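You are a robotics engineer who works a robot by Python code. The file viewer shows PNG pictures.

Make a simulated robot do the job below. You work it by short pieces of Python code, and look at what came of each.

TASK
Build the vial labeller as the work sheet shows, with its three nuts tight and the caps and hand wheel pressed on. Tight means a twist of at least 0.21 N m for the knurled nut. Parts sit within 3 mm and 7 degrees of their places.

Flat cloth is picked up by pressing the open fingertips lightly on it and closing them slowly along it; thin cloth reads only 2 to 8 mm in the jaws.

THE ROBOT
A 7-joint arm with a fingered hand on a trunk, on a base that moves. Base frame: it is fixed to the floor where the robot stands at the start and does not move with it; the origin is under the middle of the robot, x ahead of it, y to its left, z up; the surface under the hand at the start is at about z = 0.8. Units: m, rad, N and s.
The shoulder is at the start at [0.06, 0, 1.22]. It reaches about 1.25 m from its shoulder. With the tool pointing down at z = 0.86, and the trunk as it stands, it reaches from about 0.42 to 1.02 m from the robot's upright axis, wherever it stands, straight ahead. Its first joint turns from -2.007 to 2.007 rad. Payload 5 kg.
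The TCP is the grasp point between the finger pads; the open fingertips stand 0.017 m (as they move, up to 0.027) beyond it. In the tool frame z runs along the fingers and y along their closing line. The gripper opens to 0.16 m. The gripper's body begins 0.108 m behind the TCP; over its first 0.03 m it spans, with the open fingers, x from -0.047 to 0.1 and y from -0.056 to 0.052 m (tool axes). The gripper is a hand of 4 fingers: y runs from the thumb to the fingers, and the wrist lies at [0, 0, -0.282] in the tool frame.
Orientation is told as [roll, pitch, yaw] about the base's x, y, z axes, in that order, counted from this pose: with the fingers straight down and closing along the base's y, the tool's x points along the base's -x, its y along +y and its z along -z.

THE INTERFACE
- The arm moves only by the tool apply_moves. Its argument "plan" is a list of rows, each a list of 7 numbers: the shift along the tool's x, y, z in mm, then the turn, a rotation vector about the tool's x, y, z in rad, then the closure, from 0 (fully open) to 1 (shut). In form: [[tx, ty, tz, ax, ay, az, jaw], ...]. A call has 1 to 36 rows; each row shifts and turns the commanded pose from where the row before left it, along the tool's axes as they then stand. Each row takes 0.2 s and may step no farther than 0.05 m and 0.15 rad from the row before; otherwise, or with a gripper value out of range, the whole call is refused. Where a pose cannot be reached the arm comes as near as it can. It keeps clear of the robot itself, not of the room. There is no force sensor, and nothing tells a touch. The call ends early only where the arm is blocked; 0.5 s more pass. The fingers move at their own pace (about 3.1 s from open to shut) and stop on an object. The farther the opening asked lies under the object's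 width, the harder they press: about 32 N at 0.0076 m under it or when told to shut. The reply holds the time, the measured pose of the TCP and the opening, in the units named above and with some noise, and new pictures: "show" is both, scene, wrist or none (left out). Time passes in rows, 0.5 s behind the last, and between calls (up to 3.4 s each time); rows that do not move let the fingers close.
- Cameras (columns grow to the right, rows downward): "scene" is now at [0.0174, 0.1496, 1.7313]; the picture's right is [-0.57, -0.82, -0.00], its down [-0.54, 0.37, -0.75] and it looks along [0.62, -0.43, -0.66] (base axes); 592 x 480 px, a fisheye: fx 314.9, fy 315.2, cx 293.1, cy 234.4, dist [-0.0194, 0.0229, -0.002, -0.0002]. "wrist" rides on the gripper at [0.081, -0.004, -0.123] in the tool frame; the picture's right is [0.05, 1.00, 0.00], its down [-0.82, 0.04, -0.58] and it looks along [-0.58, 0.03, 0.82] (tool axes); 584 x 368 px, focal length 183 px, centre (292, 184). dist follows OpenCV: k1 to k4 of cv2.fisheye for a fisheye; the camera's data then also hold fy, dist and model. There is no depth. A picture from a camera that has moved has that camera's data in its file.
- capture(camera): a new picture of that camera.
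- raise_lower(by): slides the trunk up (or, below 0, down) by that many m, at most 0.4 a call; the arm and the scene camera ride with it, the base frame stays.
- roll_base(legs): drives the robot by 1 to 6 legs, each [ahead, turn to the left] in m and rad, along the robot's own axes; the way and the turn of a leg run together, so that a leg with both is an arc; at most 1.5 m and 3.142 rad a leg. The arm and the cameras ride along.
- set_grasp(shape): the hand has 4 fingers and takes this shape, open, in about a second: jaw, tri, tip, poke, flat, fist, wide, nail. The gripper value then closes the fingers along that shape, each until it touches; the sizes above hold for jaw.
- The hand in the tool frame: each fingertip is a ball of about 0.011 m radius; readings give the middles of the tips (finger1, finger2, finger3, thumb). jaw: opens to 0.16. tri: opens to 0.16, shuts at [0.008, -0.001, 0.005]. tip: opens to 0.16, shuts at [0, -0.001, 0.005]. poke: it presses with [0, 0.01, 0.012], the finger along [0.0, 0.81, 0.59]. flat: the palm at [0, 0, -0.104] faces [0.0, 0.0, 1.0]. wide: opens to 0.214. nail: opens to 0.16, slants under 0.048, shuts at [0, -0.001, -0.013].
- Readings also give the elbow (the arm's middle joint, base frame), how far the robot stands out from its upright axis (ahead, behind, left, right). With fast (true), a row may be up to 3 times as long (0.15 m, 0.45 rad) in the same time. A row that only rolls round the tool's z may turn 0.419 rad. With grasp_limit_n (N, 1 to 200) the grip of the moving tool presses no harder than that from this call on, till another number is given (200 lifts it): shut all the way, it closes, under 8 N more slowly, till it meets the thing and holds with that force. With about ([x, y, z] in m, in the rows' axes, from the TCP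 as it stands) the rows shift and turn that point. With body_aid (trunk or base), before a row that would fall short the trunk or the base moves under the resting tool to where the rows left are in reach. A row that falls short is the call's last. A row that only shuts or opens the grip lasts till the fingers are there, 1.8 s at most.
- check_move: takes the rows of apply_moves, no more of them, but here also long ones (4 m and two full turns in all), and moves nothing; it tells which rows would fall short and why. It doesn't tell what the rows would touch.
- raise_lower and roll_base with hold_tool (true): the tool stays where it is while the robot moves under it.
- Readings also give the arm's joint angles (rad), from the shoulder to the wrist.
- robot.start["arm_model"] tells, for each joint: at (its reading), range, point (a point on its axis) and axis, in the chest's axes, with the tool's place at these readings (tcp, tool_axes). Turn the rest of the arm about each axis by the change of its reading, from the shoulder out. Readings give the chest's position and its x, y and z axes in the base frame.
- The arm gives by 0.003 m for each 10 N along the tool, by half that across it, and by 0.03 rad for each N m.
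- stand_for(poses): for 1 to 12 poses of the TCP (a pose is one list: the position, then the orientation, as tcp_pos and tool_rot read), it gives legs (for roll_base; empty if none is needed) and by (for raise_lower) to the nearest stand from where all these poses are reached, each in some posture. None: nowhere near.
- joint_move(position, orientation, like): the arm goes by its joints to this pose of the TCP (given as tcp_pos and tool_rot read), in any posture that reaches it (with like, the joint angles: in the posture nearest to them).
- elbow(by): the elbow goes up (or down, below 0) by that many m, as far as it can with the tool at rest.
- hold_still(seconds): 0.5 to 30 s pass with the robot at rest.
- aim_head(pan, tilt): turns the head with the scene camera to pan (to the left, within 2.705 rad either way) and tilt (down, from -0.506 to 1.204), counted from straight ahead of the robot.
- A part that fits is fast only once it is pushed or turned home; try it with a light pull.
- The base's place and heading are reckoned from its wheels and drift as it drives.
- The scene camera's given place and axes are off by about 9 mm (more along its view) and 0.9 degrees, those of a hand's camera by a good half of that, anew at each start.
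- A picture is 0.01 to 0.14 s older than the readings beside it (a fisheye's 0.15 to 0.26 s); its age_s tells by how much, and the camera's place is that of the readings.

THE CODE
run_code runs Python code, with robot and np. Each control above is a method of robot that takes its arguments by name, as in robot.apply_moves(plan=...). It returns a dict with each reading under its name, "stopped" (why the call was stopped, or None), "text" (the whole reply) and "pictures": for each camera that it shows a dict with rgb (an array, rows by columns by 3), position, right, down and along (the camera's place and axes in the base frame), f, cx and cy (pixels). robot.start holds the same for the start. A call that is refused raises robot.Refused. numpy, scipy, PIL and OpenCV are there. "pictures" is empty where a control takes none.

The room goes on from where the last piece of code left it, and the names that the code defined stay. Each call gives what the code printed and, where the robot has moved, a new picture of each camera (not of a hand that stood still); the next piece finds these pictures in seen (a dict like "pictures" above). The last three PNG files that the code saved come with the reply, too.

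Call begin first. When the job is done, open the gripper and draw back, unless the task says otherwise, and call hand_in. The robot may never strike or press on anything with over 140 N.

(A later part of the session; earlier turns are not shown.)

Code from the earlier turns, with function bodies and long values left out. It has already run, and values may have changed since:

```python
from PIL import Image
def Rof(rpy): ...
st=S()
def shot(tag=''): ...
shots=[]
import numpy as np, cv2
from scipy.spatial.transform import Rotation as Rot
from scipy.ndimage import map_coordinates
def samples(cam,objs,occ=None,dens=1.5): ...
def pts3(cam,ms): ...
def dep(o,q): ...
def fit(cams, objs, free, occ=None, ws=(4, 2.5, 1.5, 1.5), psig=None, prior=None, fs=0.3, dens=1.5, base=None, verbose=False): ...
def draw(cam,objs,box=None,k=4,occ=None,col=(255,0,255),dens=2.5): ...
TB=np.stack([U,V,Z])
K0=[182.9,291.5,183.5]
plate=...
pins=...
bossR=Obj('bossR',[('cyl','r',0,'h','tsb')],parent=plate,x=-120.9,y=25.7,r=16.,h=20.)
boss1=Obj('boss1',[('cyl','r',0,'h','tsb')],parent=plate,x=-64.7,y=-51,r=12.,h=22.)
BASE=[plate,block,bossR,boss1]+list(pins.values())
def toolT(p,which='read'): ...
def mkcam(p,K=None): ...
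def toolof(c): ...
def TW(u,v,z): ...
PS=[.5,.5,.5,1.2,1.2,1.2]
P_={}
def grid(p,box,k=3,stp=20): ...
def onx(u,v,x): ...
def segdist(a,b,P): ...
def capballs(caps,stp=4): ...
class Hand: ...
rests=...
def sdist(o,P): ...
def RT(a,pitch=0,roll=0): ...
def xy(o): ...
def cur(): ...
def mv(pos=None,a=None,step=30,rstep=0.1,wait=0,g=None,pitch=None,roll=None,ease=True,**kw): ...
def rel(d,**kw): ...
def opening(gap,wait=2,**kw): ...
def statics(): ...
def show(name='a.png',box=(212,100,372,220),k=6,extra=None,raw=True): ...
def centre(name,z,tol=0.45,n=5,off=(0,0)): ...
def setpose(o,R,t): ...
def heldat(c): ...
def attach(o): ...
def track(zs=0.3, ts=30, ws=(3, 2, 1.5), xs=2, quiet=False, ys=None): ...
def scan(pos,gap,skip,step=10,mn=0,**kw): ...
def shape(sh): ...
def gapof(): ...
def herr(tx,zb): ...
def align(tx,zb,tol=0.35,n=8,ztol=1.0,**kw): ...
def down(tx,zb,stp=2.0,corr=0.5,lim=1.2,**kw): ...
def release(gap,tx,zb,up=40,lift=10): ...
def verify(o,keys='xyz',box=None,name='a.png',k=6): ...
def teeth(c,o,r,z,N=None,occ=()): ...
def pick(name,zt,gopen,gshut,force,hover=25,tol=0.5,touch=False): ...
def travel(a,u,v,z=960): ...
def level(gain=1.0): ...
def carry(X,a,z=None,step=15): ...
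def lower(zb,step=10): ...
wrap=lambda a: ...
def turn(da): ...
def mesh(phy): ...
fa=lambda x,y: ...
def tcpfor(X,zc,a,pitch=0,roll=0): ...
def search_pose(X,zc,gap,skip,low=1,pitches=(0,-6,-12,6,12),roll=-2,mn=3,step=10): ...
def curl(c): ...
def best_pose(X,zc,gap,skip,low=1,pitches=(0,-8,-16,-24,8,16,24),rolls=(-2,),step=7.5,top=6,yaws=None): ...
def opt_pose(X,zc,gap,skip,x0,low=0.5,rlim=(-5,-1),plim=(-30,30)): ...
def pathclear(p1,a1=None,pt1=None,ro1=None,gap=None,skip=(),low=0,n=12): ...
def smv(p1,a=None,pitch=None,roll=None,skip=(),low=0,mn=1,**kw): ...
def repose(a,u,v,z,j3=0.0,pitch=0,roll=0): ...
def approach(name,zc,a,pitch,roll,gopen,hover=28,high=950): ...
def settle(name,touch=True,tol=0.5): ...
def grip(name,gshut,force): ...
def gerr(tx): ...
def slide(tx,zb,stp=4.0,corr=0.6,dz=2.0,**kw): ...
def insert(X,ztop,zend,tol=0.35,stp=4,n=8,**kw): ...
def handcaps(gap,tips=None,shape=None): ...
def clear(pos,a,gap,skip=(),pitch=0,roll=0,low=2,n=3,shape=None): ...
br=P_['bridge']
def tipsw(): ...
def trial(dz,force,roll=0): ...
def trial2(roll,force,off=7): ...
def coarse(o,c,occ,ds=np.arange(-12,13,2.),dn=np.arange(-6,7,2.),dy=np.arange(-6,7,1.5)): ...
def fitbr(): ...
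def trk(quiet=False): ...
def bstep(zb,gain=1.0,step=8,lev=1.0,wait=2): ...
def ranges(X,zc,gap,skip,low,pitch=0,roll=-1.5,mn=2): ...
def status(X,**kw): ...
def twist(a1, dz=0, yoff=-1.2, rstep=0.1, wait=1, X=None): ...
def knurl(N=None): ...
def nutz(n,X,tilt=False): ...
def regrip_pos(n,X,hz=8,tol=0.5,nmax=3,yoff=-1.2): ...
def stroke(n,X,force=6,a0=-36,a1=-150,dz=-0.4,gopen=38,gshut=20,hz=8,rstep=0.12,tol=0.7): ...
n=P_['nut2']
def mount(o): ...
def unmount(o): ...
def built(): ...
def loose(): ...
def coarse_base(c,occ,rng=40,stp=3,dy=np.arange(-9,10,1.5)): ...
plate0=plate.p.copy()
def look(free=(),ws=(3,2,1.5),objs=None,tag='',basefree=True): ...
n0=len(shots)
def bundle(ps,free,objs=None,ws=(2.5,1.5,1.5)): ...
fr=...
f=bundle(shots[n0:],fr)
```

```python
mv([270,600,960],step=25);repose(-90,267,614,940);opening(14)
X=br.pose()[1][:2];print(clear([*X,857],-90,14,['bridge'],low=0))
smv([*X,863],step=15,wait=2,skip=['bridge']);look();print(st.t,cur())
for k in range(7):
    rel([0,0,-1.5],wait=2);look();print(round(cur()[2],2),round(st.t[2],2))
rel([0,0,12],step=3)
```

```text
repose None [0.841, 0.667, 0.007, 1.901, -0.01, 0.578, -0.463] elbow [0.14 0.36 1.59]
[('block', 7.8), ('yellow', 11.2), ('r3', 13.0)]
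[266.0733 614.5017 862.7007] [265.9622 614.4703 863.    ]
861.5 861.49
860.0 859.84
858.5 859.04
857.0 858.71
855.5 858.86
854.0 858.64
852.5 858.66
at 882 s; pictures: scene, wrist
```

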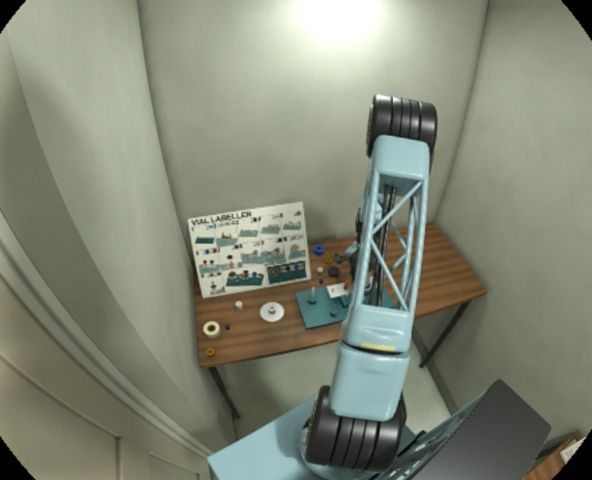

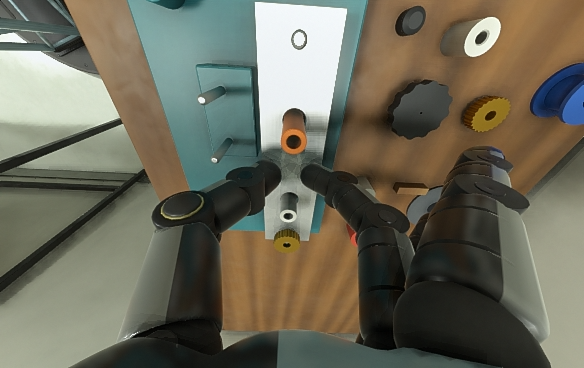

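```python
import inspect
rel([0,0,45],step=10,wait=2)
look();print(st.t.round(1),st.q,xy(plate),plate.p['yaw'])
show('a.png',box=(172,60,412,240),k=4)
c=robot.capture(camera='scene');Image.fromarray(c['pictures']['scene']['rgb']).resize((1184,960),Image.LANCZOS).save('b.png')
for k,o in pins.items(): print(k,xy(o).round(1),o.p)
print(n.p, n.pose()[1])
```

```text
[265.9 614.4 909.2] 0.15860564573399524 [215.7794 579.9823] -5.291520192892208
reel [ 97.1 605.3] {'x': -118.78188593760018, 'y': 24.68770699100144, 'z': 0.0, 'tx': 0.0, 'ty': 0.0, 'yaw': 0.0, 'h': 75.28091667936665, 'r': 3.903930521952302}
sL [177. 615.] {'x': -38.92272621984888, 'y': 34.84151775187947, 'z': 0.0, 'tx': 0.0, 'ty': 0.0, 'yaw': 0.0, 'h': 35.3, 'r': 3.6426777141120317}
pO [226.9 614.6] {'x': 10.923240893278956, 'y': 34.70131869860635, 'z': 0.0, 'tx': 0.0, 'ty': 0.0, 'yaw': 0.0, 'h': 37, 'r': 3.897527181966403}
pY [266.9 614.4] {'x': 50.92171604594976, 'y': 34.7, 'z': 0.0, 'tx': 0.0, 'ty': 0.0, 'yaw': 0.0, 'h': 11, 'r': 3.8}
pW [306.9 614.2] {'x': 90.92902218308377, 'y': 34.69104978155706, 'z': 0.0, 'tx': 0.0, 'ty': 0.0, 'yaw': 0.0, 'h': 37, 'r': 3.895005279497873}
sR [356.8 614.1] {'x': 140.79043507348317, 'y': 34.881724784628595, 'z': 0.0, 'tx': 0.0, 'ty': 0.0, 'yaw': 0.0, 'h': 35.3, 'r': 3.6432585104606297}
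r1 [151.5 530.1] {'x': -63.97340591015674, 'y': -50.17700594531503, 'z': 0.0, 'tx': 0.0, 'ty': 0.0, 'yaw': 0.0, 'h': 54.7, 'r': 2.89194911316521}
r2 [207.7 561.8] {'x': -8.016548257185542, 'y': -18.269937826842472, 'z': 0.0, 'tx': 0.0, 'ty': 0.0, 'yaw': 0.0, 'h': 54.7, 'r': 2.862342284072931}
r3 [245.7 561.6] {'x': 29.9941817167438, 'y': -18.191144976070223, 'z': 0.0, 'tx': 0.0, 'ty': 0.0, 'yaw': 0.0, 'h': 54.7, 'r': 2.8395273835490555}
{'x': 140.50444704764527, 'y': 34.48489781068977, 'z': 27.302228992220417, 'tx': -10.390501688084127, 'ty': 2.9125601703964543, 'yaw': np.float64(2.052825600123218), 'r': 14.57319659315466, 'h': 14.0, 'ri': 4.250953104369617, 'b': 4.533774138469125} [356.4644 613.7232 845.4224]
at 884 s; pictures: scene, wrist, a.png, b.png
```

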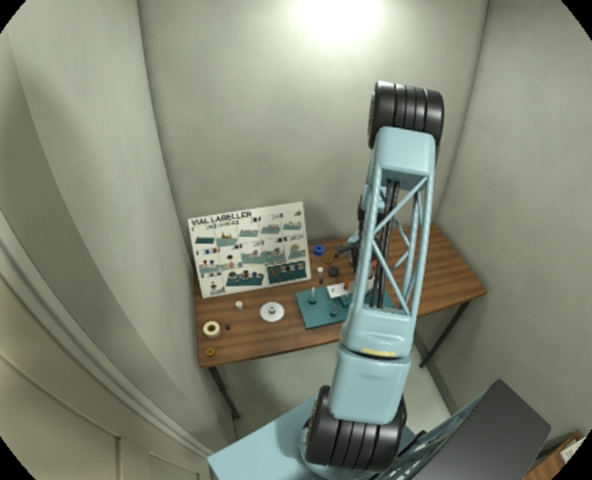

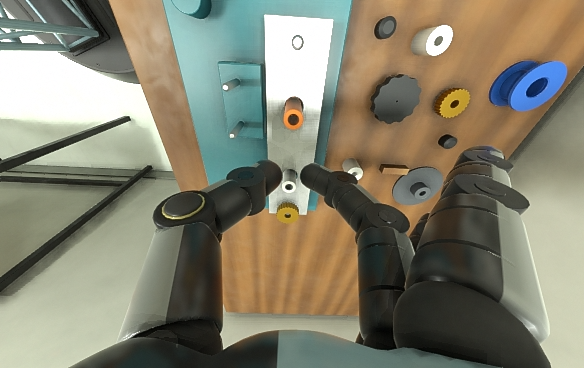

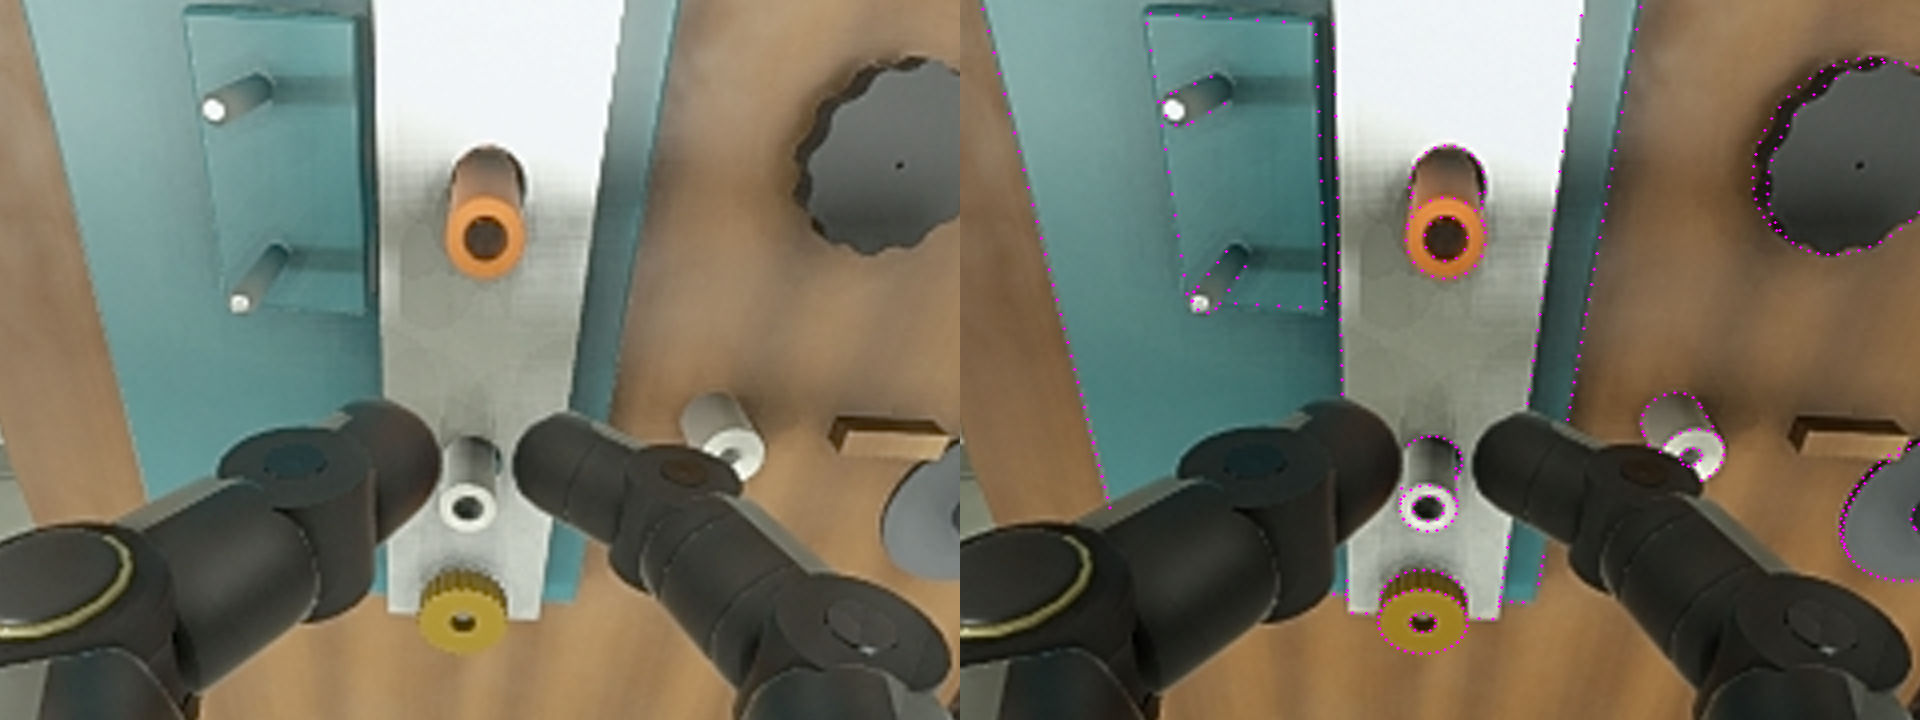

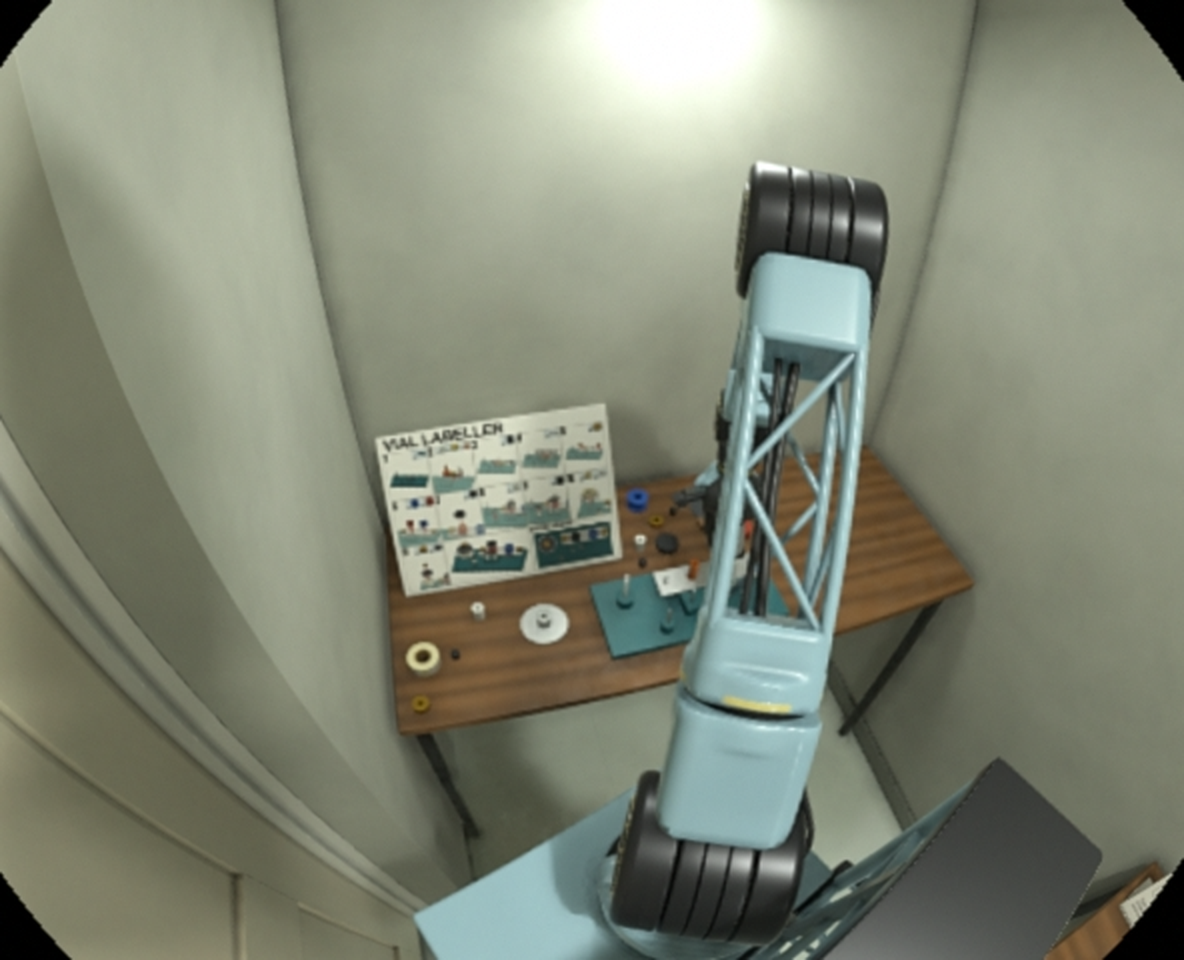

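```python
ZMIN=855.6
def nut_on(n,pin): n.p.update(x=pin.p['x'],y=pin.p['y'],tx=0,ty=0)
def nz(n,pin):
    nut_on(n,pin);look([(n,'z',2)],ws=(3,2,1.5));ph=teeth(st.c,n,14.2,14,24,occ=[st.hand]);return n.pose()[1][2],ph[1],ph[2]
def mid(yoff=-1.2): return st.t+st.Rt@[0,yoff,5.]
def regrip(n,pin,hz=9,tol=0.5,nmax=3,yoff=-1.2,zmin=None):
    zmin=ZMIN if zmin is None else zmin
    for i in range(nmax+1):
        z=nz(n,pin);e=np.r_[xy(pin),max(z[0]+hz,zmin)]-mid(yoff)
        if (np.linalg.norm(e[:2])<tol and -1.0<e[2]<0.6) or i==nmax: return z,e
        rel(np.clip(e*0.85,-8,8),wait=2,step=5)
def pl(): return f"plate {xy(plate).round(1)} {plate.p['yaw']:.1f} q {st.q:.2f}"
def rep_(tag,n,pin):
    z=nz(n,pin);e=np.r_[xy(pin),z[0]]-mid();print(f'  {tag}: z {z[0]:.2f} ph {z[1]:.2f} amp {z[2]:.0f} e {e.round(1)} gap {gapof():.1f} cmd-true {(cur()-st.t).round(1)}',pl());return z
sR=pins['sR'];sL=pins['sL']
opening(40,wait=2)
X=xy(sR)
print([ (a,clear(tcpfor(X,855.6,a),a,38,['nut2','bridge'],0,0,2)) for a in (-30,-36,-60,-90,-120,-150,-160)])
smv([X[0],X[1],909],a=-36,step=20)
smv([X[0],X[1],875],step=10,wait=2,skip=['nut2'])
rep_('hover',n,sR)
z,e=regrip(n,sR,nmax=5);print(z,e,pl())
show('a.png',box=(222,110,362,230),k=6)
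```

```text
[(-30, [('bridge*', 4.8), ('white', 6.9), ('pW', 12.2)]), (-36, [('bridge*', 5.4), ('white', 10.9), ('sR', 15.2)]), (-60, [('sR', 15.2), ('sp1', 19.3), ('white', 20.7)]), (-90, [('sR', 15.2), ('red', 18.7), ('sp1', 19.3)]), (-120, [('sR', 15.2), ('red', 18.7), ('sp1', 19.3)]), (-150, [('white', 6.6), ('pW', 11.9), ('sR', 15.2)]), (-160, [('white', 1.2), ('pW', 7.3), ('sR', 15.2)])]
  hover: z 844.54 ph 0.25 amp 2 e [ -1.5   0.6 -25.8] gap 38.8 cmd-true [-0.4 -0.3 -0.3] plate [215.6 580.1] -5.2 q 0.19
(np.float64(844.5491649278786), np.float64(-1.4837943795623485), np.float64(2.0329141048887855)) [ 0.2836  0.3418 -0.334 ] plate [215.6 580.2] -5.2 q 0.19
at 892 s; pictures: scene, wrist, a.png
```

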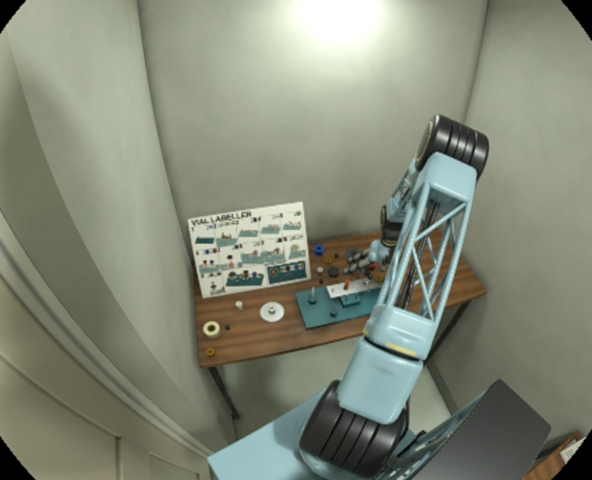

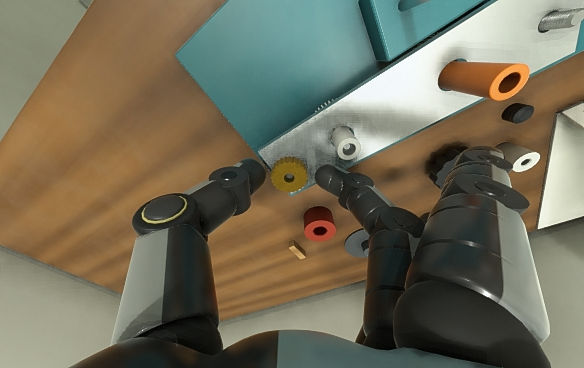

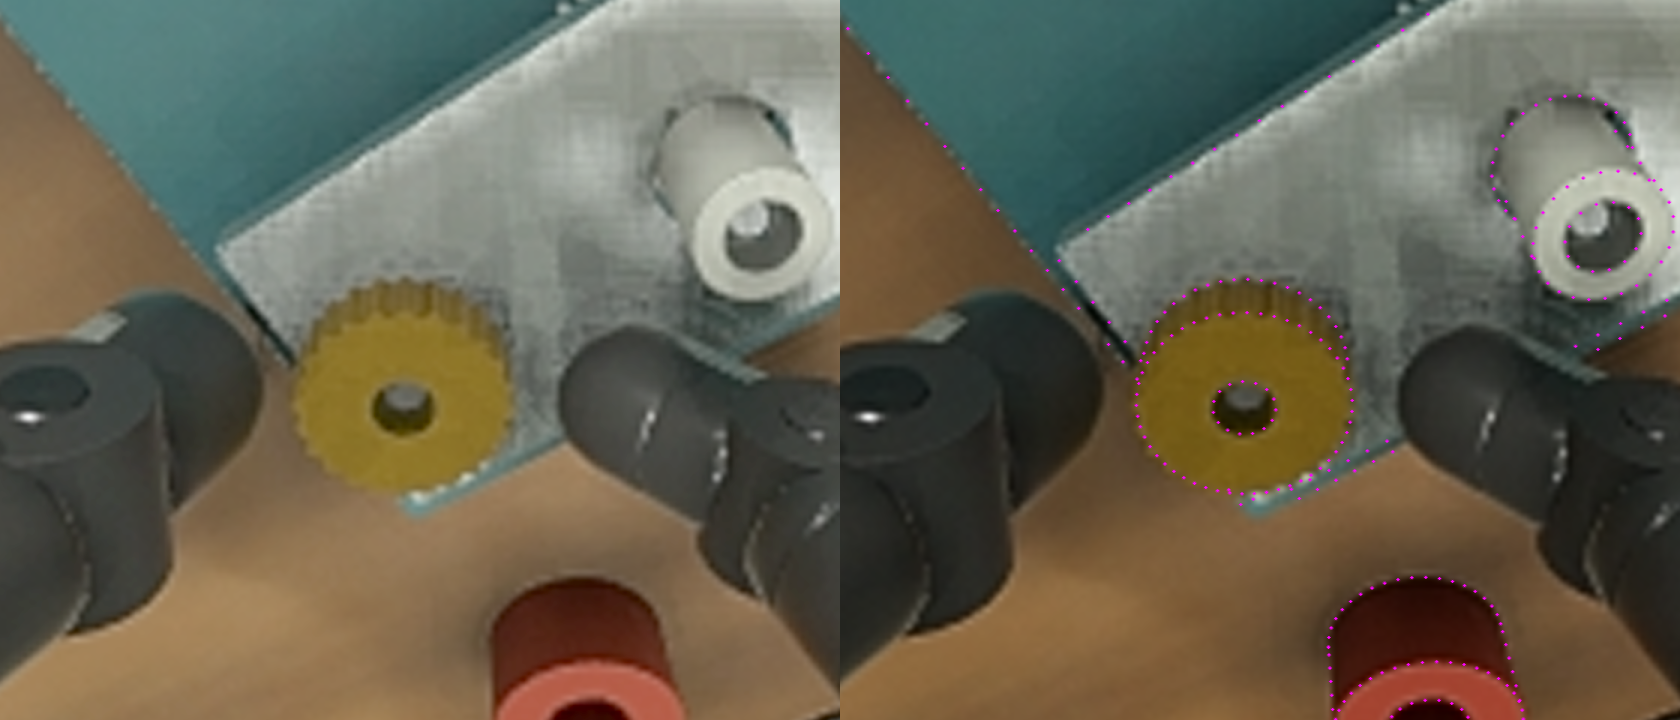

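```python
from scipy.ndimage import gaussian_filter1d as gf1
def kn(c,o,N=24):
    t=np.linspace(0,2*np.pi,720,endpoint=False);R,b=o.pose();out=[]
    for r,z in ((14.3,14),(14.3,0.3),(14.3,7)):
        P=b+np.array([0,0,z])+r*np.stack([np.cos(t),np.sin(t),0*t],1);uv=c.proj(P).astype(np.float32)
        v=cv2.remap(c.rgb.astype(np.float32),uv[None,:,0],uv[None,:,1],cv2.INTER_CUBIC)[0]
        ye=(v[:,0]+v[:,1])/2-v[:,2] if z!=7 else (v[:,0]+v[:,1])/2
        ye=ye-gf1(ye,15,mode='wrap');ok=~st.hand.hides(c.C,P);d=(c.C-b)[:2];d/=np.linalg.norm(d);cs=np.cos(t)*d[0]+np.sin(t)*d[1]
        ok&=(cs<0.2) if z==14 else cs>0.35
        F=(ye*ok*np.exp(-1j*N*t)).sum()/max(ok.sum(),1);out.append((-np.angle(F),abs(F)))
    return np.round(out,2).tolist()
print(kn(st.c,n))
opening(20,wait=2,grasp_limit_n=5);rep_('closed',n,sR);print(kn(st.c,n))
for a in (-66,-104,-148):
    twist(a,0,rstep=0.1,wait=1);rep_(f'a{a}',n,sR);print(kn(st.c,n))
    if st.dbase>1.2: break
show('a.png',box=(222,110,362,230),k=6)
opening(38,wait=1);rep_('open',n,sR);print(kn(st.c,n))
```

```text
[[-1.93, 1.14], [1.13, 0.37], [2.98, 0.37]]
  closed: z 844.56 ph -1.57 amp 1 e [  0.1   0.5 -11.2] gap 23.5 cmd-true [-0.6  0.1 -0.4] plate [215.6 580.2] -5.5 q 0.19
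[[-1.82, 1.32], [1.38, 0.24], [1.3, 0.7]]
  a-66: z 844.79 ph -0.62 amp 6 e [  0.5   0.4 -11. ] gap 22.5 cmd-true [-0.2  0.1 -0.4] plate [215.5 580.1] -5.8 q 0.16
[[-1.52, 1.01], [2.51, 0.33], [-1.69, 1.45]]
  a-104: z 845.15 ph 1.97 amp 11 e [  0.3   0.3 -10.5] gap 22.5 cmd-true [-0.4  0.  -0.2] plate [215.5 580.1] -6.0 q 0.20
[[1.47, 1.25], [-0.65, 0.21], [1.5, 1.24]]
  a-148: z 845.43 ph 2.99 amp 28 e [  1.    0.4 -10.4] gap 22.3 cmd-true [ 0.3  0.1 -0.4] plate [215.5 580.1] -5.7 q 0.23
[[2.12, 2.85], [0.57, 0.17], [3.14, 0.91]]
  open: z 845.36 ph 2.74 amp 31 e [  1.1   1.1 -10.3] gap 36.9 cmd-true [ 0.4  0.9 -0.2] plate [215.6 580. ] -5.3 q 0.23
[[2.09, 3.1], [0.34, 0.16], [2.34, 1.28]]
at 901 s; pictures: scene, wrist, a.png
```

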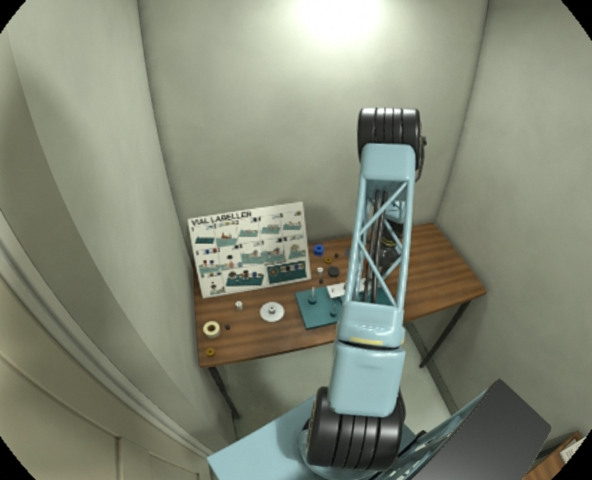

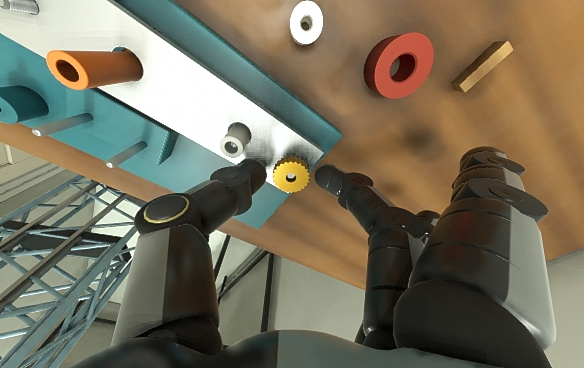

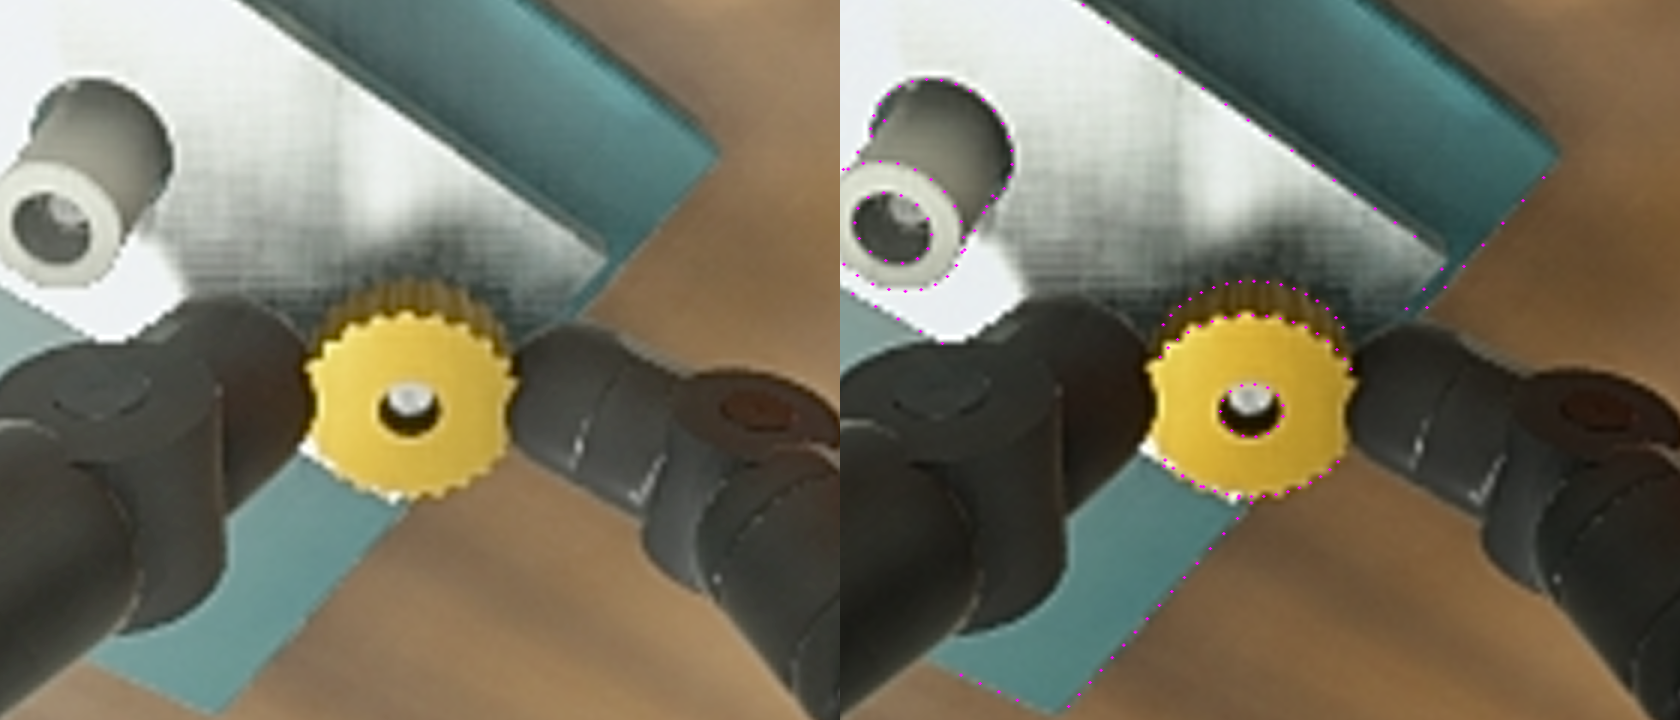

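```python
LOG=[]
def stroke2(n,pin,force=5,a0=-36,a1=-148,gopen=38,gshut=20,hz=9,rstep=0.12,dz=0,zmin=None,amid=None):
    p0=xy(plate).copy();y0=plate.p['yaw']
    twist(a0,rstep=0.14,wait=2);z0,e=regrip(n,pin,hz,tol=0.6,nmax=2,zmin=zmin)
    opening(gshut,wait=1,grasp_limit_n=force);g=gapof()
    am=a1+22.5 if amid is None else amid
    twist(am,dz,rstep=rstep,wait=1);zm=nz(n,pin);d1=np.linalg.norm(xy(plate)-p0)
    if d1<2.5: twist(a1,0,rstep=rstep,wait=1)
    z1=nz(n,pin);g2=gapof();e2=np.r_[xy(pin),z1[0]]-mid();opening(gopen,wait=0);z2=nz(n,pin)
    d=xy(plate)-p0;dy=plate.p['yaw']-y0;fol=abs(wrap(z1[1]-zm[1]))
    print(f' z {z0[0]:.2f} {zm[0]:.2f} {z1[0]:.2f} {z2[0]:.2f} | ph {zm[1]:.2f} {z1[1]:.2f} {z2[1]:.2f} follow {fol:.1f} | e {e.round(1)} {e2.round(1)} gap {g:.1f} {g2:.1f} | base {d.round(1)} {dy:.1f} q {st.q:.2f} j3 {st.r["joint angles"][2]}')
    LOG.append((z0,zm,z1,z2));return np.linalg.norm(d)<1.5 and abs(dy)<8 and fol>1.8 and abs(g-g2)<3
for i in range(4):
    if not stroke2(n,sR): print('stop');break
show('a.png',box=(222,110,362,230),k=6)
```

```text
z 844.22 844.77 844.73 844.87 | ph -2.98 0.31 0.17 follow 3.0 | e [-0.2  0.2 -0.2] [  0.4   0.6 -10.6] gap 25.0 24.3 | base [-0.  0.] 0.1 q 0.23 j3 -0.227
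 z 843.65 844.51 844.64 844.62 | ph -2.76 0.55 0.56 follow 3.0 | e [ 0.2  0.1 -0.1] [  0.7  -0.4 -10.7] gap 23.5 22.6 | base [0. 0.] 0.1 q 0.25 j3 -0.229
 z 843.56 844.12 844.25 844.25 | ph 1.22 -1.77 -1.82 follow 3.0 | e [-0.  -0.  -0.1] [  0.2   0.7 -10.7] gap 25.2 25.5 | base [ 0.  -0.1] 0.6 q 0.24 j3 -0.23
 z 843.03 843.64 843.91 843.86 | ph 0.42 -0.64 -0.83 follow 1.1 | e [ 0.3  0.1 -0.3] [  0.8  -0.3 -11.4] gap 24.9 23.8 | base [-0.  0.] -0.2 q 0.24 j3 -0.23
stop
at 951 s; pictures: scene, wrist, a.png
```

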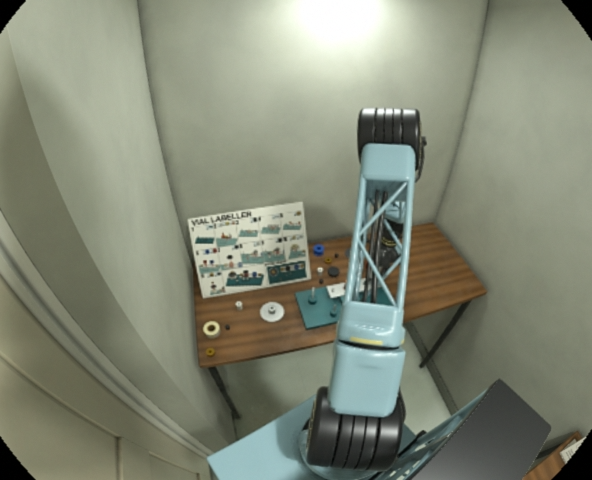

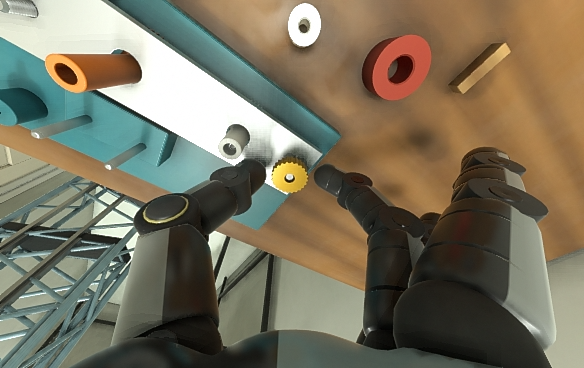

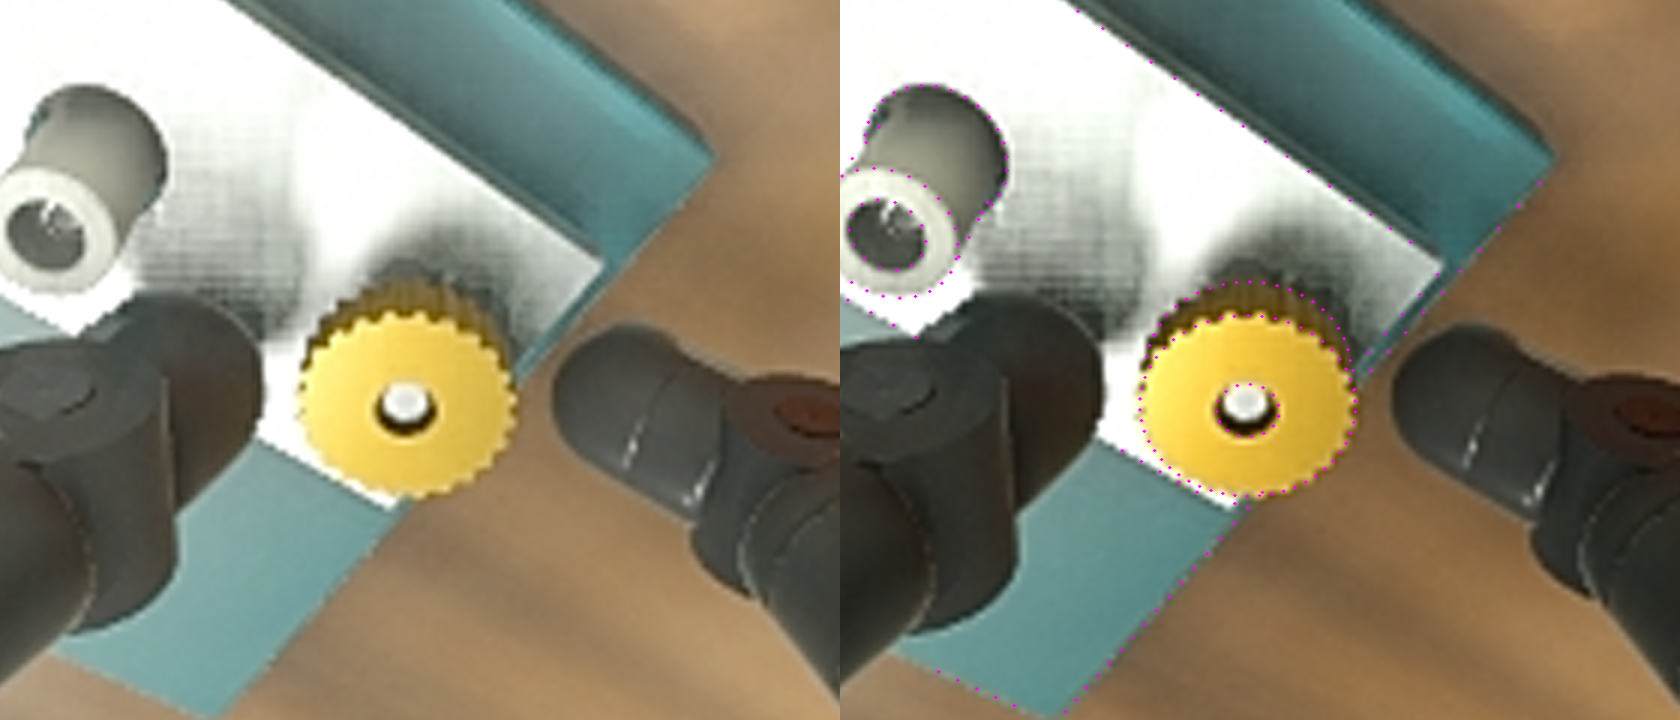

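```python
def finestroke(n,pin,force=5,a0=-36,a1=-148,da=-18.75,gshut=20,gopen=38,hz=9,zmin=None,rstep=0.1,op=True):
    p0=xy(plate).copy();y0=plate.p['yaw']
    twist(a0,rstep=0.14,wait=2);z0,e=regrip(n,pin,hz,tol=0.6,nmax=2,zmin=zmin);print('start',np.round(z0,2),e.round(1))
    opening(gshut,wait=2,grasp_limit_n=force);rep_('closed',n,pin);a=a0
    while a>a1+1:
        a=max(a+da,a1);twist(a,0,rstep=rstep,wait=1);rep_(f'a{a:.0f}',n,pin)
        if np.linalg.norm(xy(plate)-p0)>2.5 or abs(plate.p['yaw']-y0)>15: print('base moved');break
    if op: opening(gopen,wait=0);rep_('open',n,pin)
finestroke(n,sR)
show('a.png',box=(222,110,362,230),k=6)
```

```text
start [842.71  -1.05   3.95] [-0.7 -0.4  0.3]
  closed: z 842.65 ph -1.82 amp 0 e [ -0.7  -0.4 -12.3] gap 23.5 cmd-true [ 3.9 -1.6  0.1] plate [215.6 580.2] -5.2 q 0.18
  a-55: z 842.77 ph -2.09 amp 5 e [ -0.4  -0.3 -12.2] gap 23.4 cmd-true [ 4.1 -1.3  0.1] plate [215.6 580. ] -5.7 q 0.22
  a-74: z 842.90 ph -3.11 amp 6 e [ -0.7   0.2 -12.1] gap 23.4 cmd-true [ 4.1 -0.6  0.1] plate [215.4 579.8] -5.3 q 0.19
  a-92: z 843.16 ph 1.54 amp 7 e [ -0.9   0.4 -12.3] gap 23.1 cmd-true [ 3.7 -0.5 -0.4] plate [215.5 580. ] -5.4 q 0.19
  a-111: z 843.22 ph 0.03 amp 10 e [ -0.5   0.4 -12.2] gap 23.0 cmd-true [ 4.2 -0.6 -0.4] plate [215.5 580.2] -5.7 q 0.23
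  a-130: z 843.29 ph -1.56 amp 17 e [ -0.2   0.2 -12.6] gap 23.0 cmd-true [ 4.4 -0.7 -0.8] plate [215.6 579.9] -5.4 q 0.21
  a-148: z 843.38 ph -2.58 amp 30 e [ -0.6   0.2 -12.4] gap 23.0 cmd-true [ 4.1 -0.8 -0.7] plate [215.5 580. ] -5.3 q 0.24
  open: z 843.46 ph -2.83 amp 25 e [ -0.9  -0.9 -13.1] gap 38.1 cmd-true [ 3.7 -1.8 -1.5] plate [215.5 579.9] -5.0 q 0.21
at 966 s; pictures: scene, wrist, a.png
```

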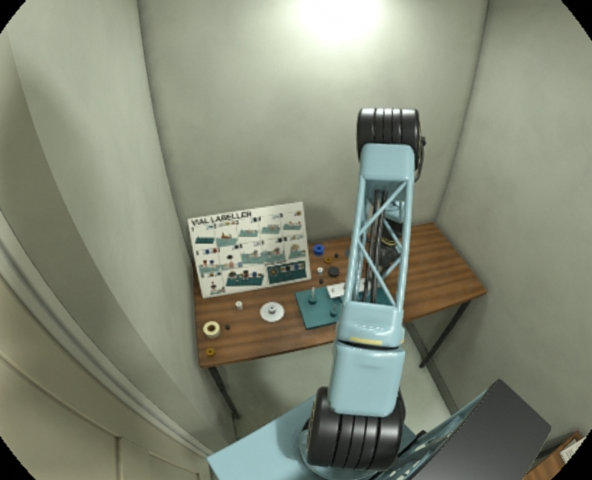

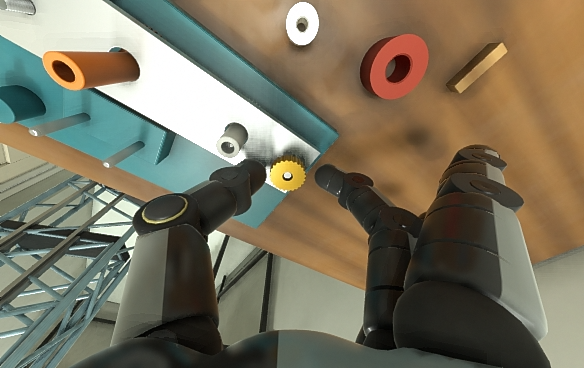

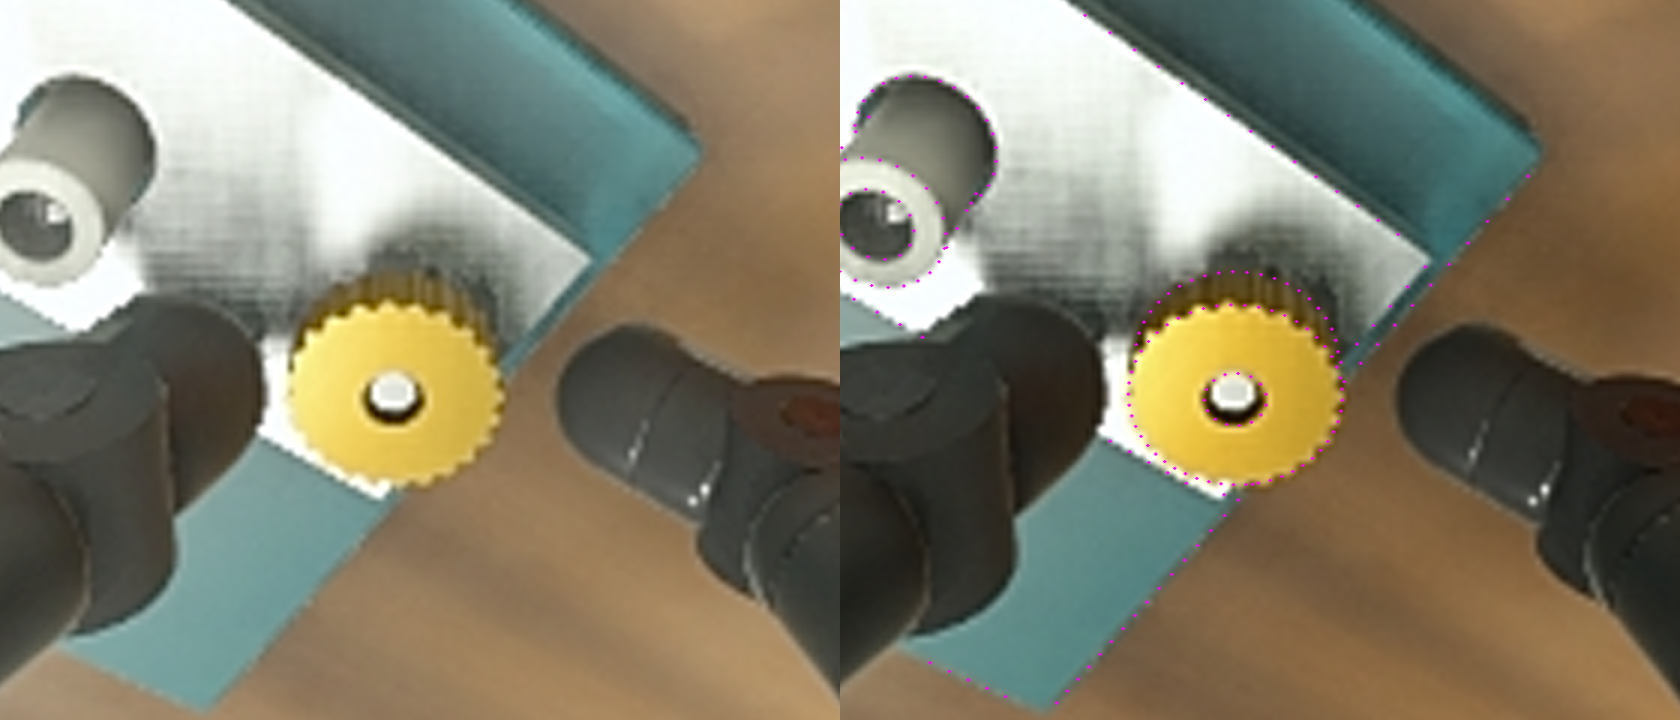

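```python
print('cmd',cur().round(1),'read',(TB@np.array(st.r['tcp_pos'])*1000).round(1),'vision',st.t.round(1));print(st.r['text'])
print(PS)
print(np.degrees(Rot.from_matrix(st.R.T@Rof(st.r['tool_rot'])).as_rotvec()).round(2))
```

```text
cmd [362.1 613.8 860.1] read [358.7 615.9 861.6] vision [358.5 615.6 861.6]
time_s: 966.1
tcp_pos: [0.4501, -0.5527, 0.8616]
tool_rot: [0.002, -0.001, -2.939]
finger_gap: 0.0381
shape: tip
fingertips: [[0.0305, 0.1207, -0.0126], [-0.0003, 0.0297, 0.0071], [-0.0295, 0.1234, -0.0133], [-0.0002, -0.0326, 0.0044]]
joint angles: [0.778, 0.866, -0.236, 1.756, 0.337, 0.56, 0.147]
elbow: [0.3405, -0.2952, 1.5113]
joints allow a turn about the tool's z of: [3.491, -4.189]
trunk travel left (down, up): [-0.575, 0.415]
robot x, y, heading: [-0.0009, 0.0019, 0.001]
stands out: [0.556, 0.31, 0.35, 0.695]
chest position: [0.0005, -0.0005, 1.2201]
chest axes: [[1.0, 0.0, -0.0001], [0.0, 1.0, 0.0002], [0.0001, -0.0002, 1.0]]
head pan, tilt: [-0.604, 0.717]
[0.5, 0.5, 0.5, 1.2, 1.2, 1.2]
[-0.11 -0.06 -0.23]
at 966 s; pictures: none, as the robot has not moved
```

```python
def rd(): return TB@np.array(st.r['tcp_pos'])*1000
rel([0,0,15],step=5,wait=3);look();print('cmd',cur().round(1),'read',rd().round(1),'vision',st.t.round(1))
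for s in shots[-42:]:
    print((TB@s['cmd'][0]*1000-toolT(s)[0]).round(1),round(s['gap']*1000,1),s['joints'][2],s['joints'][6])
```

```text
cmd [362.1 613.8 875.1] read [359.3 617.2 876.4] vision [358.7 615.2 876.5]
[-0.2  0.2 -1.3] 38.8 0.218 -1.278
[-0.4  0.3 -1.1] 23.5 0.218 -1.278
[ 0.   0.3 -1.1] 22.5 0.101 -0.895
[ 0.2 -0.4 -0.1] 22.5 -0.051 -0.415
[ 0.8 -0.7 -0.4] 22.3 -0.232 0.152
[ 0.3  1.4 -0.1] 36.9 -0.23 0.15
[-0.4 -0.2 -1.5] 36.6 0.22 -1.285
[ 0.3 -0.1 -1.9] 36.6 0.22 -1.283
[ 1.6 -1.5 -1.4] 36.6 0.22 -1.283
[1.  0.7 0.9] 24.4 -0.138 -0.147
[1.2 0.6 0.6] 24.3 -0.227 0.143
[ 1.4 -1.3 -1.1] 36.6 -0.227 0.141
[ 1.  -0.3 -1.6] 36.6 0.218 -1.283
[ 1.3 -0.1  0.1] 36.6 0.218 -1.283
[ 1.4 -0.  -0.3] 36.6 0.218 -1.283
[ 2.6 -1.2  1.3] 22.6 -0.138 -0.147
[ 2.8 -1.6  1.4] 22.6 -0.229 0.143
[ 3.3 -1.8  1.4] 38.3 -0.229 0.143
[ 2.9 -1.  -0.6] 38.3 0.213 -1.279
[ 3.8 -1.1 -0.8] 38.3 0.213 -1.278
[ 2.8 -0.7 -0.9] 38.3 0.213 -1.279
[ 2.4 -0.7  0.2] 25.7 -0.143 -0.143
[ 2.6 -1.1  0.3] 25.5 -0.23 0.141
[ 2.4 -1.7  0.5] 38.4 -0.23 0.141
[ 2.6 -1.5 -0.2] 38.3 0.215 -1.279
[ 3.7 -1.4 -0.5] 38.3 0.215 -1.281
[ 3.8 -1.3 -1. ] 38.3 0.215 -1.281
[ 4. -2.  0.] 24.0 -0.145 -0.141
[ 4.5 -2.5  0. ] 23.8 -0.23 0.147
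[ 4.5 -2.6  0.1] 36.2 -0.23 0.147
[ 4.1 -0.9 -0.7] 36.2 0.215 -1.281
[ 4.9 -2.1 -0.8] 36.2 0.213 -1.279
[ 4.4 -1.7  0.4] 36.2 0.213 -1.281
[ 4.3 -1.7  0.7] 23.5 0.215 -1.281
[ 4.5 -1.6  0.8] 23.4 0.141 -1.044
[ 3.6 -0.8  0.2] 23.4 0.07 -0.81
[ 3.5 -0.6 -0.3] 23.1 -0.007 -0.571
[ 5.  -1.6  0.4] 23.0 -0.08 -0.335
[ 5.2 -1.8  0.1] 23.0 -0.164 -0.086
[ 4.1 -1.6 -0.9] 23.0 -0.236 0.145
[ 3.4 -2.1 -1.5] 38.1 -0.236 0.147
[ 2.8 -3.4 -1.3] 38.3 -0.244 0.15
at 968 s; pictures: scene, wrist
```

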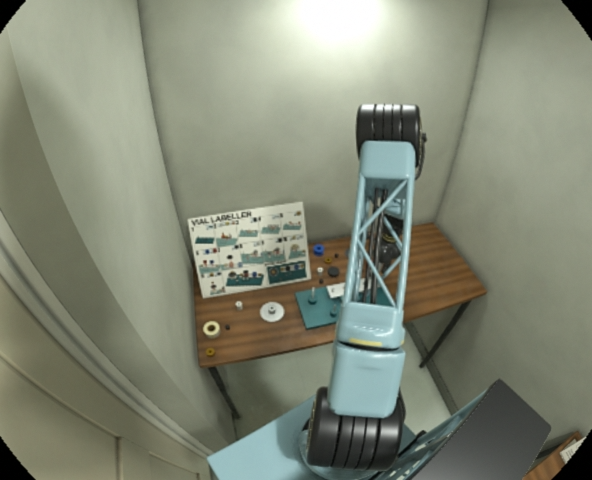

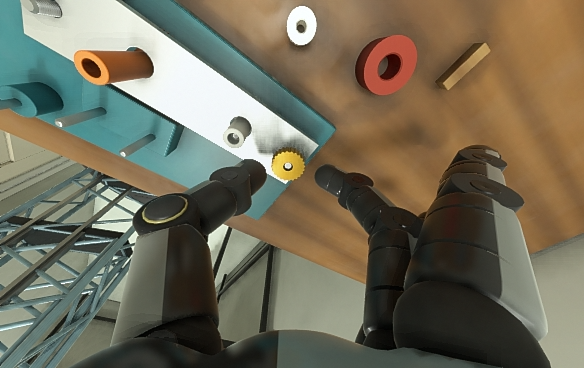

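```python
def sync(): st.p=TW(*st.t)
sync()
rel([0,0,-15],step=5,wait=1)
for i in range(4):
    ok=stroke2(n,sR)
    if np.linalg.norm(cur()-st.t)>2.5: sync()
    if not ok: print('stop');break
show('a.png',box=(222,110,362,230),k=6)
```

```text
z 842.31 843.05 843.21 843.20 | ph -1.31 -0.27 -0.39 follow 1.0 | e [ 0.2 -0.1 -0.3] [  0.9  -0.6 -12.6] gap 24.4 23.1 | base [-0. -0.] -0.0 q 0.22 j3 -0.23
stop
at 983 s; pictures: scene, wrist, a.png
```

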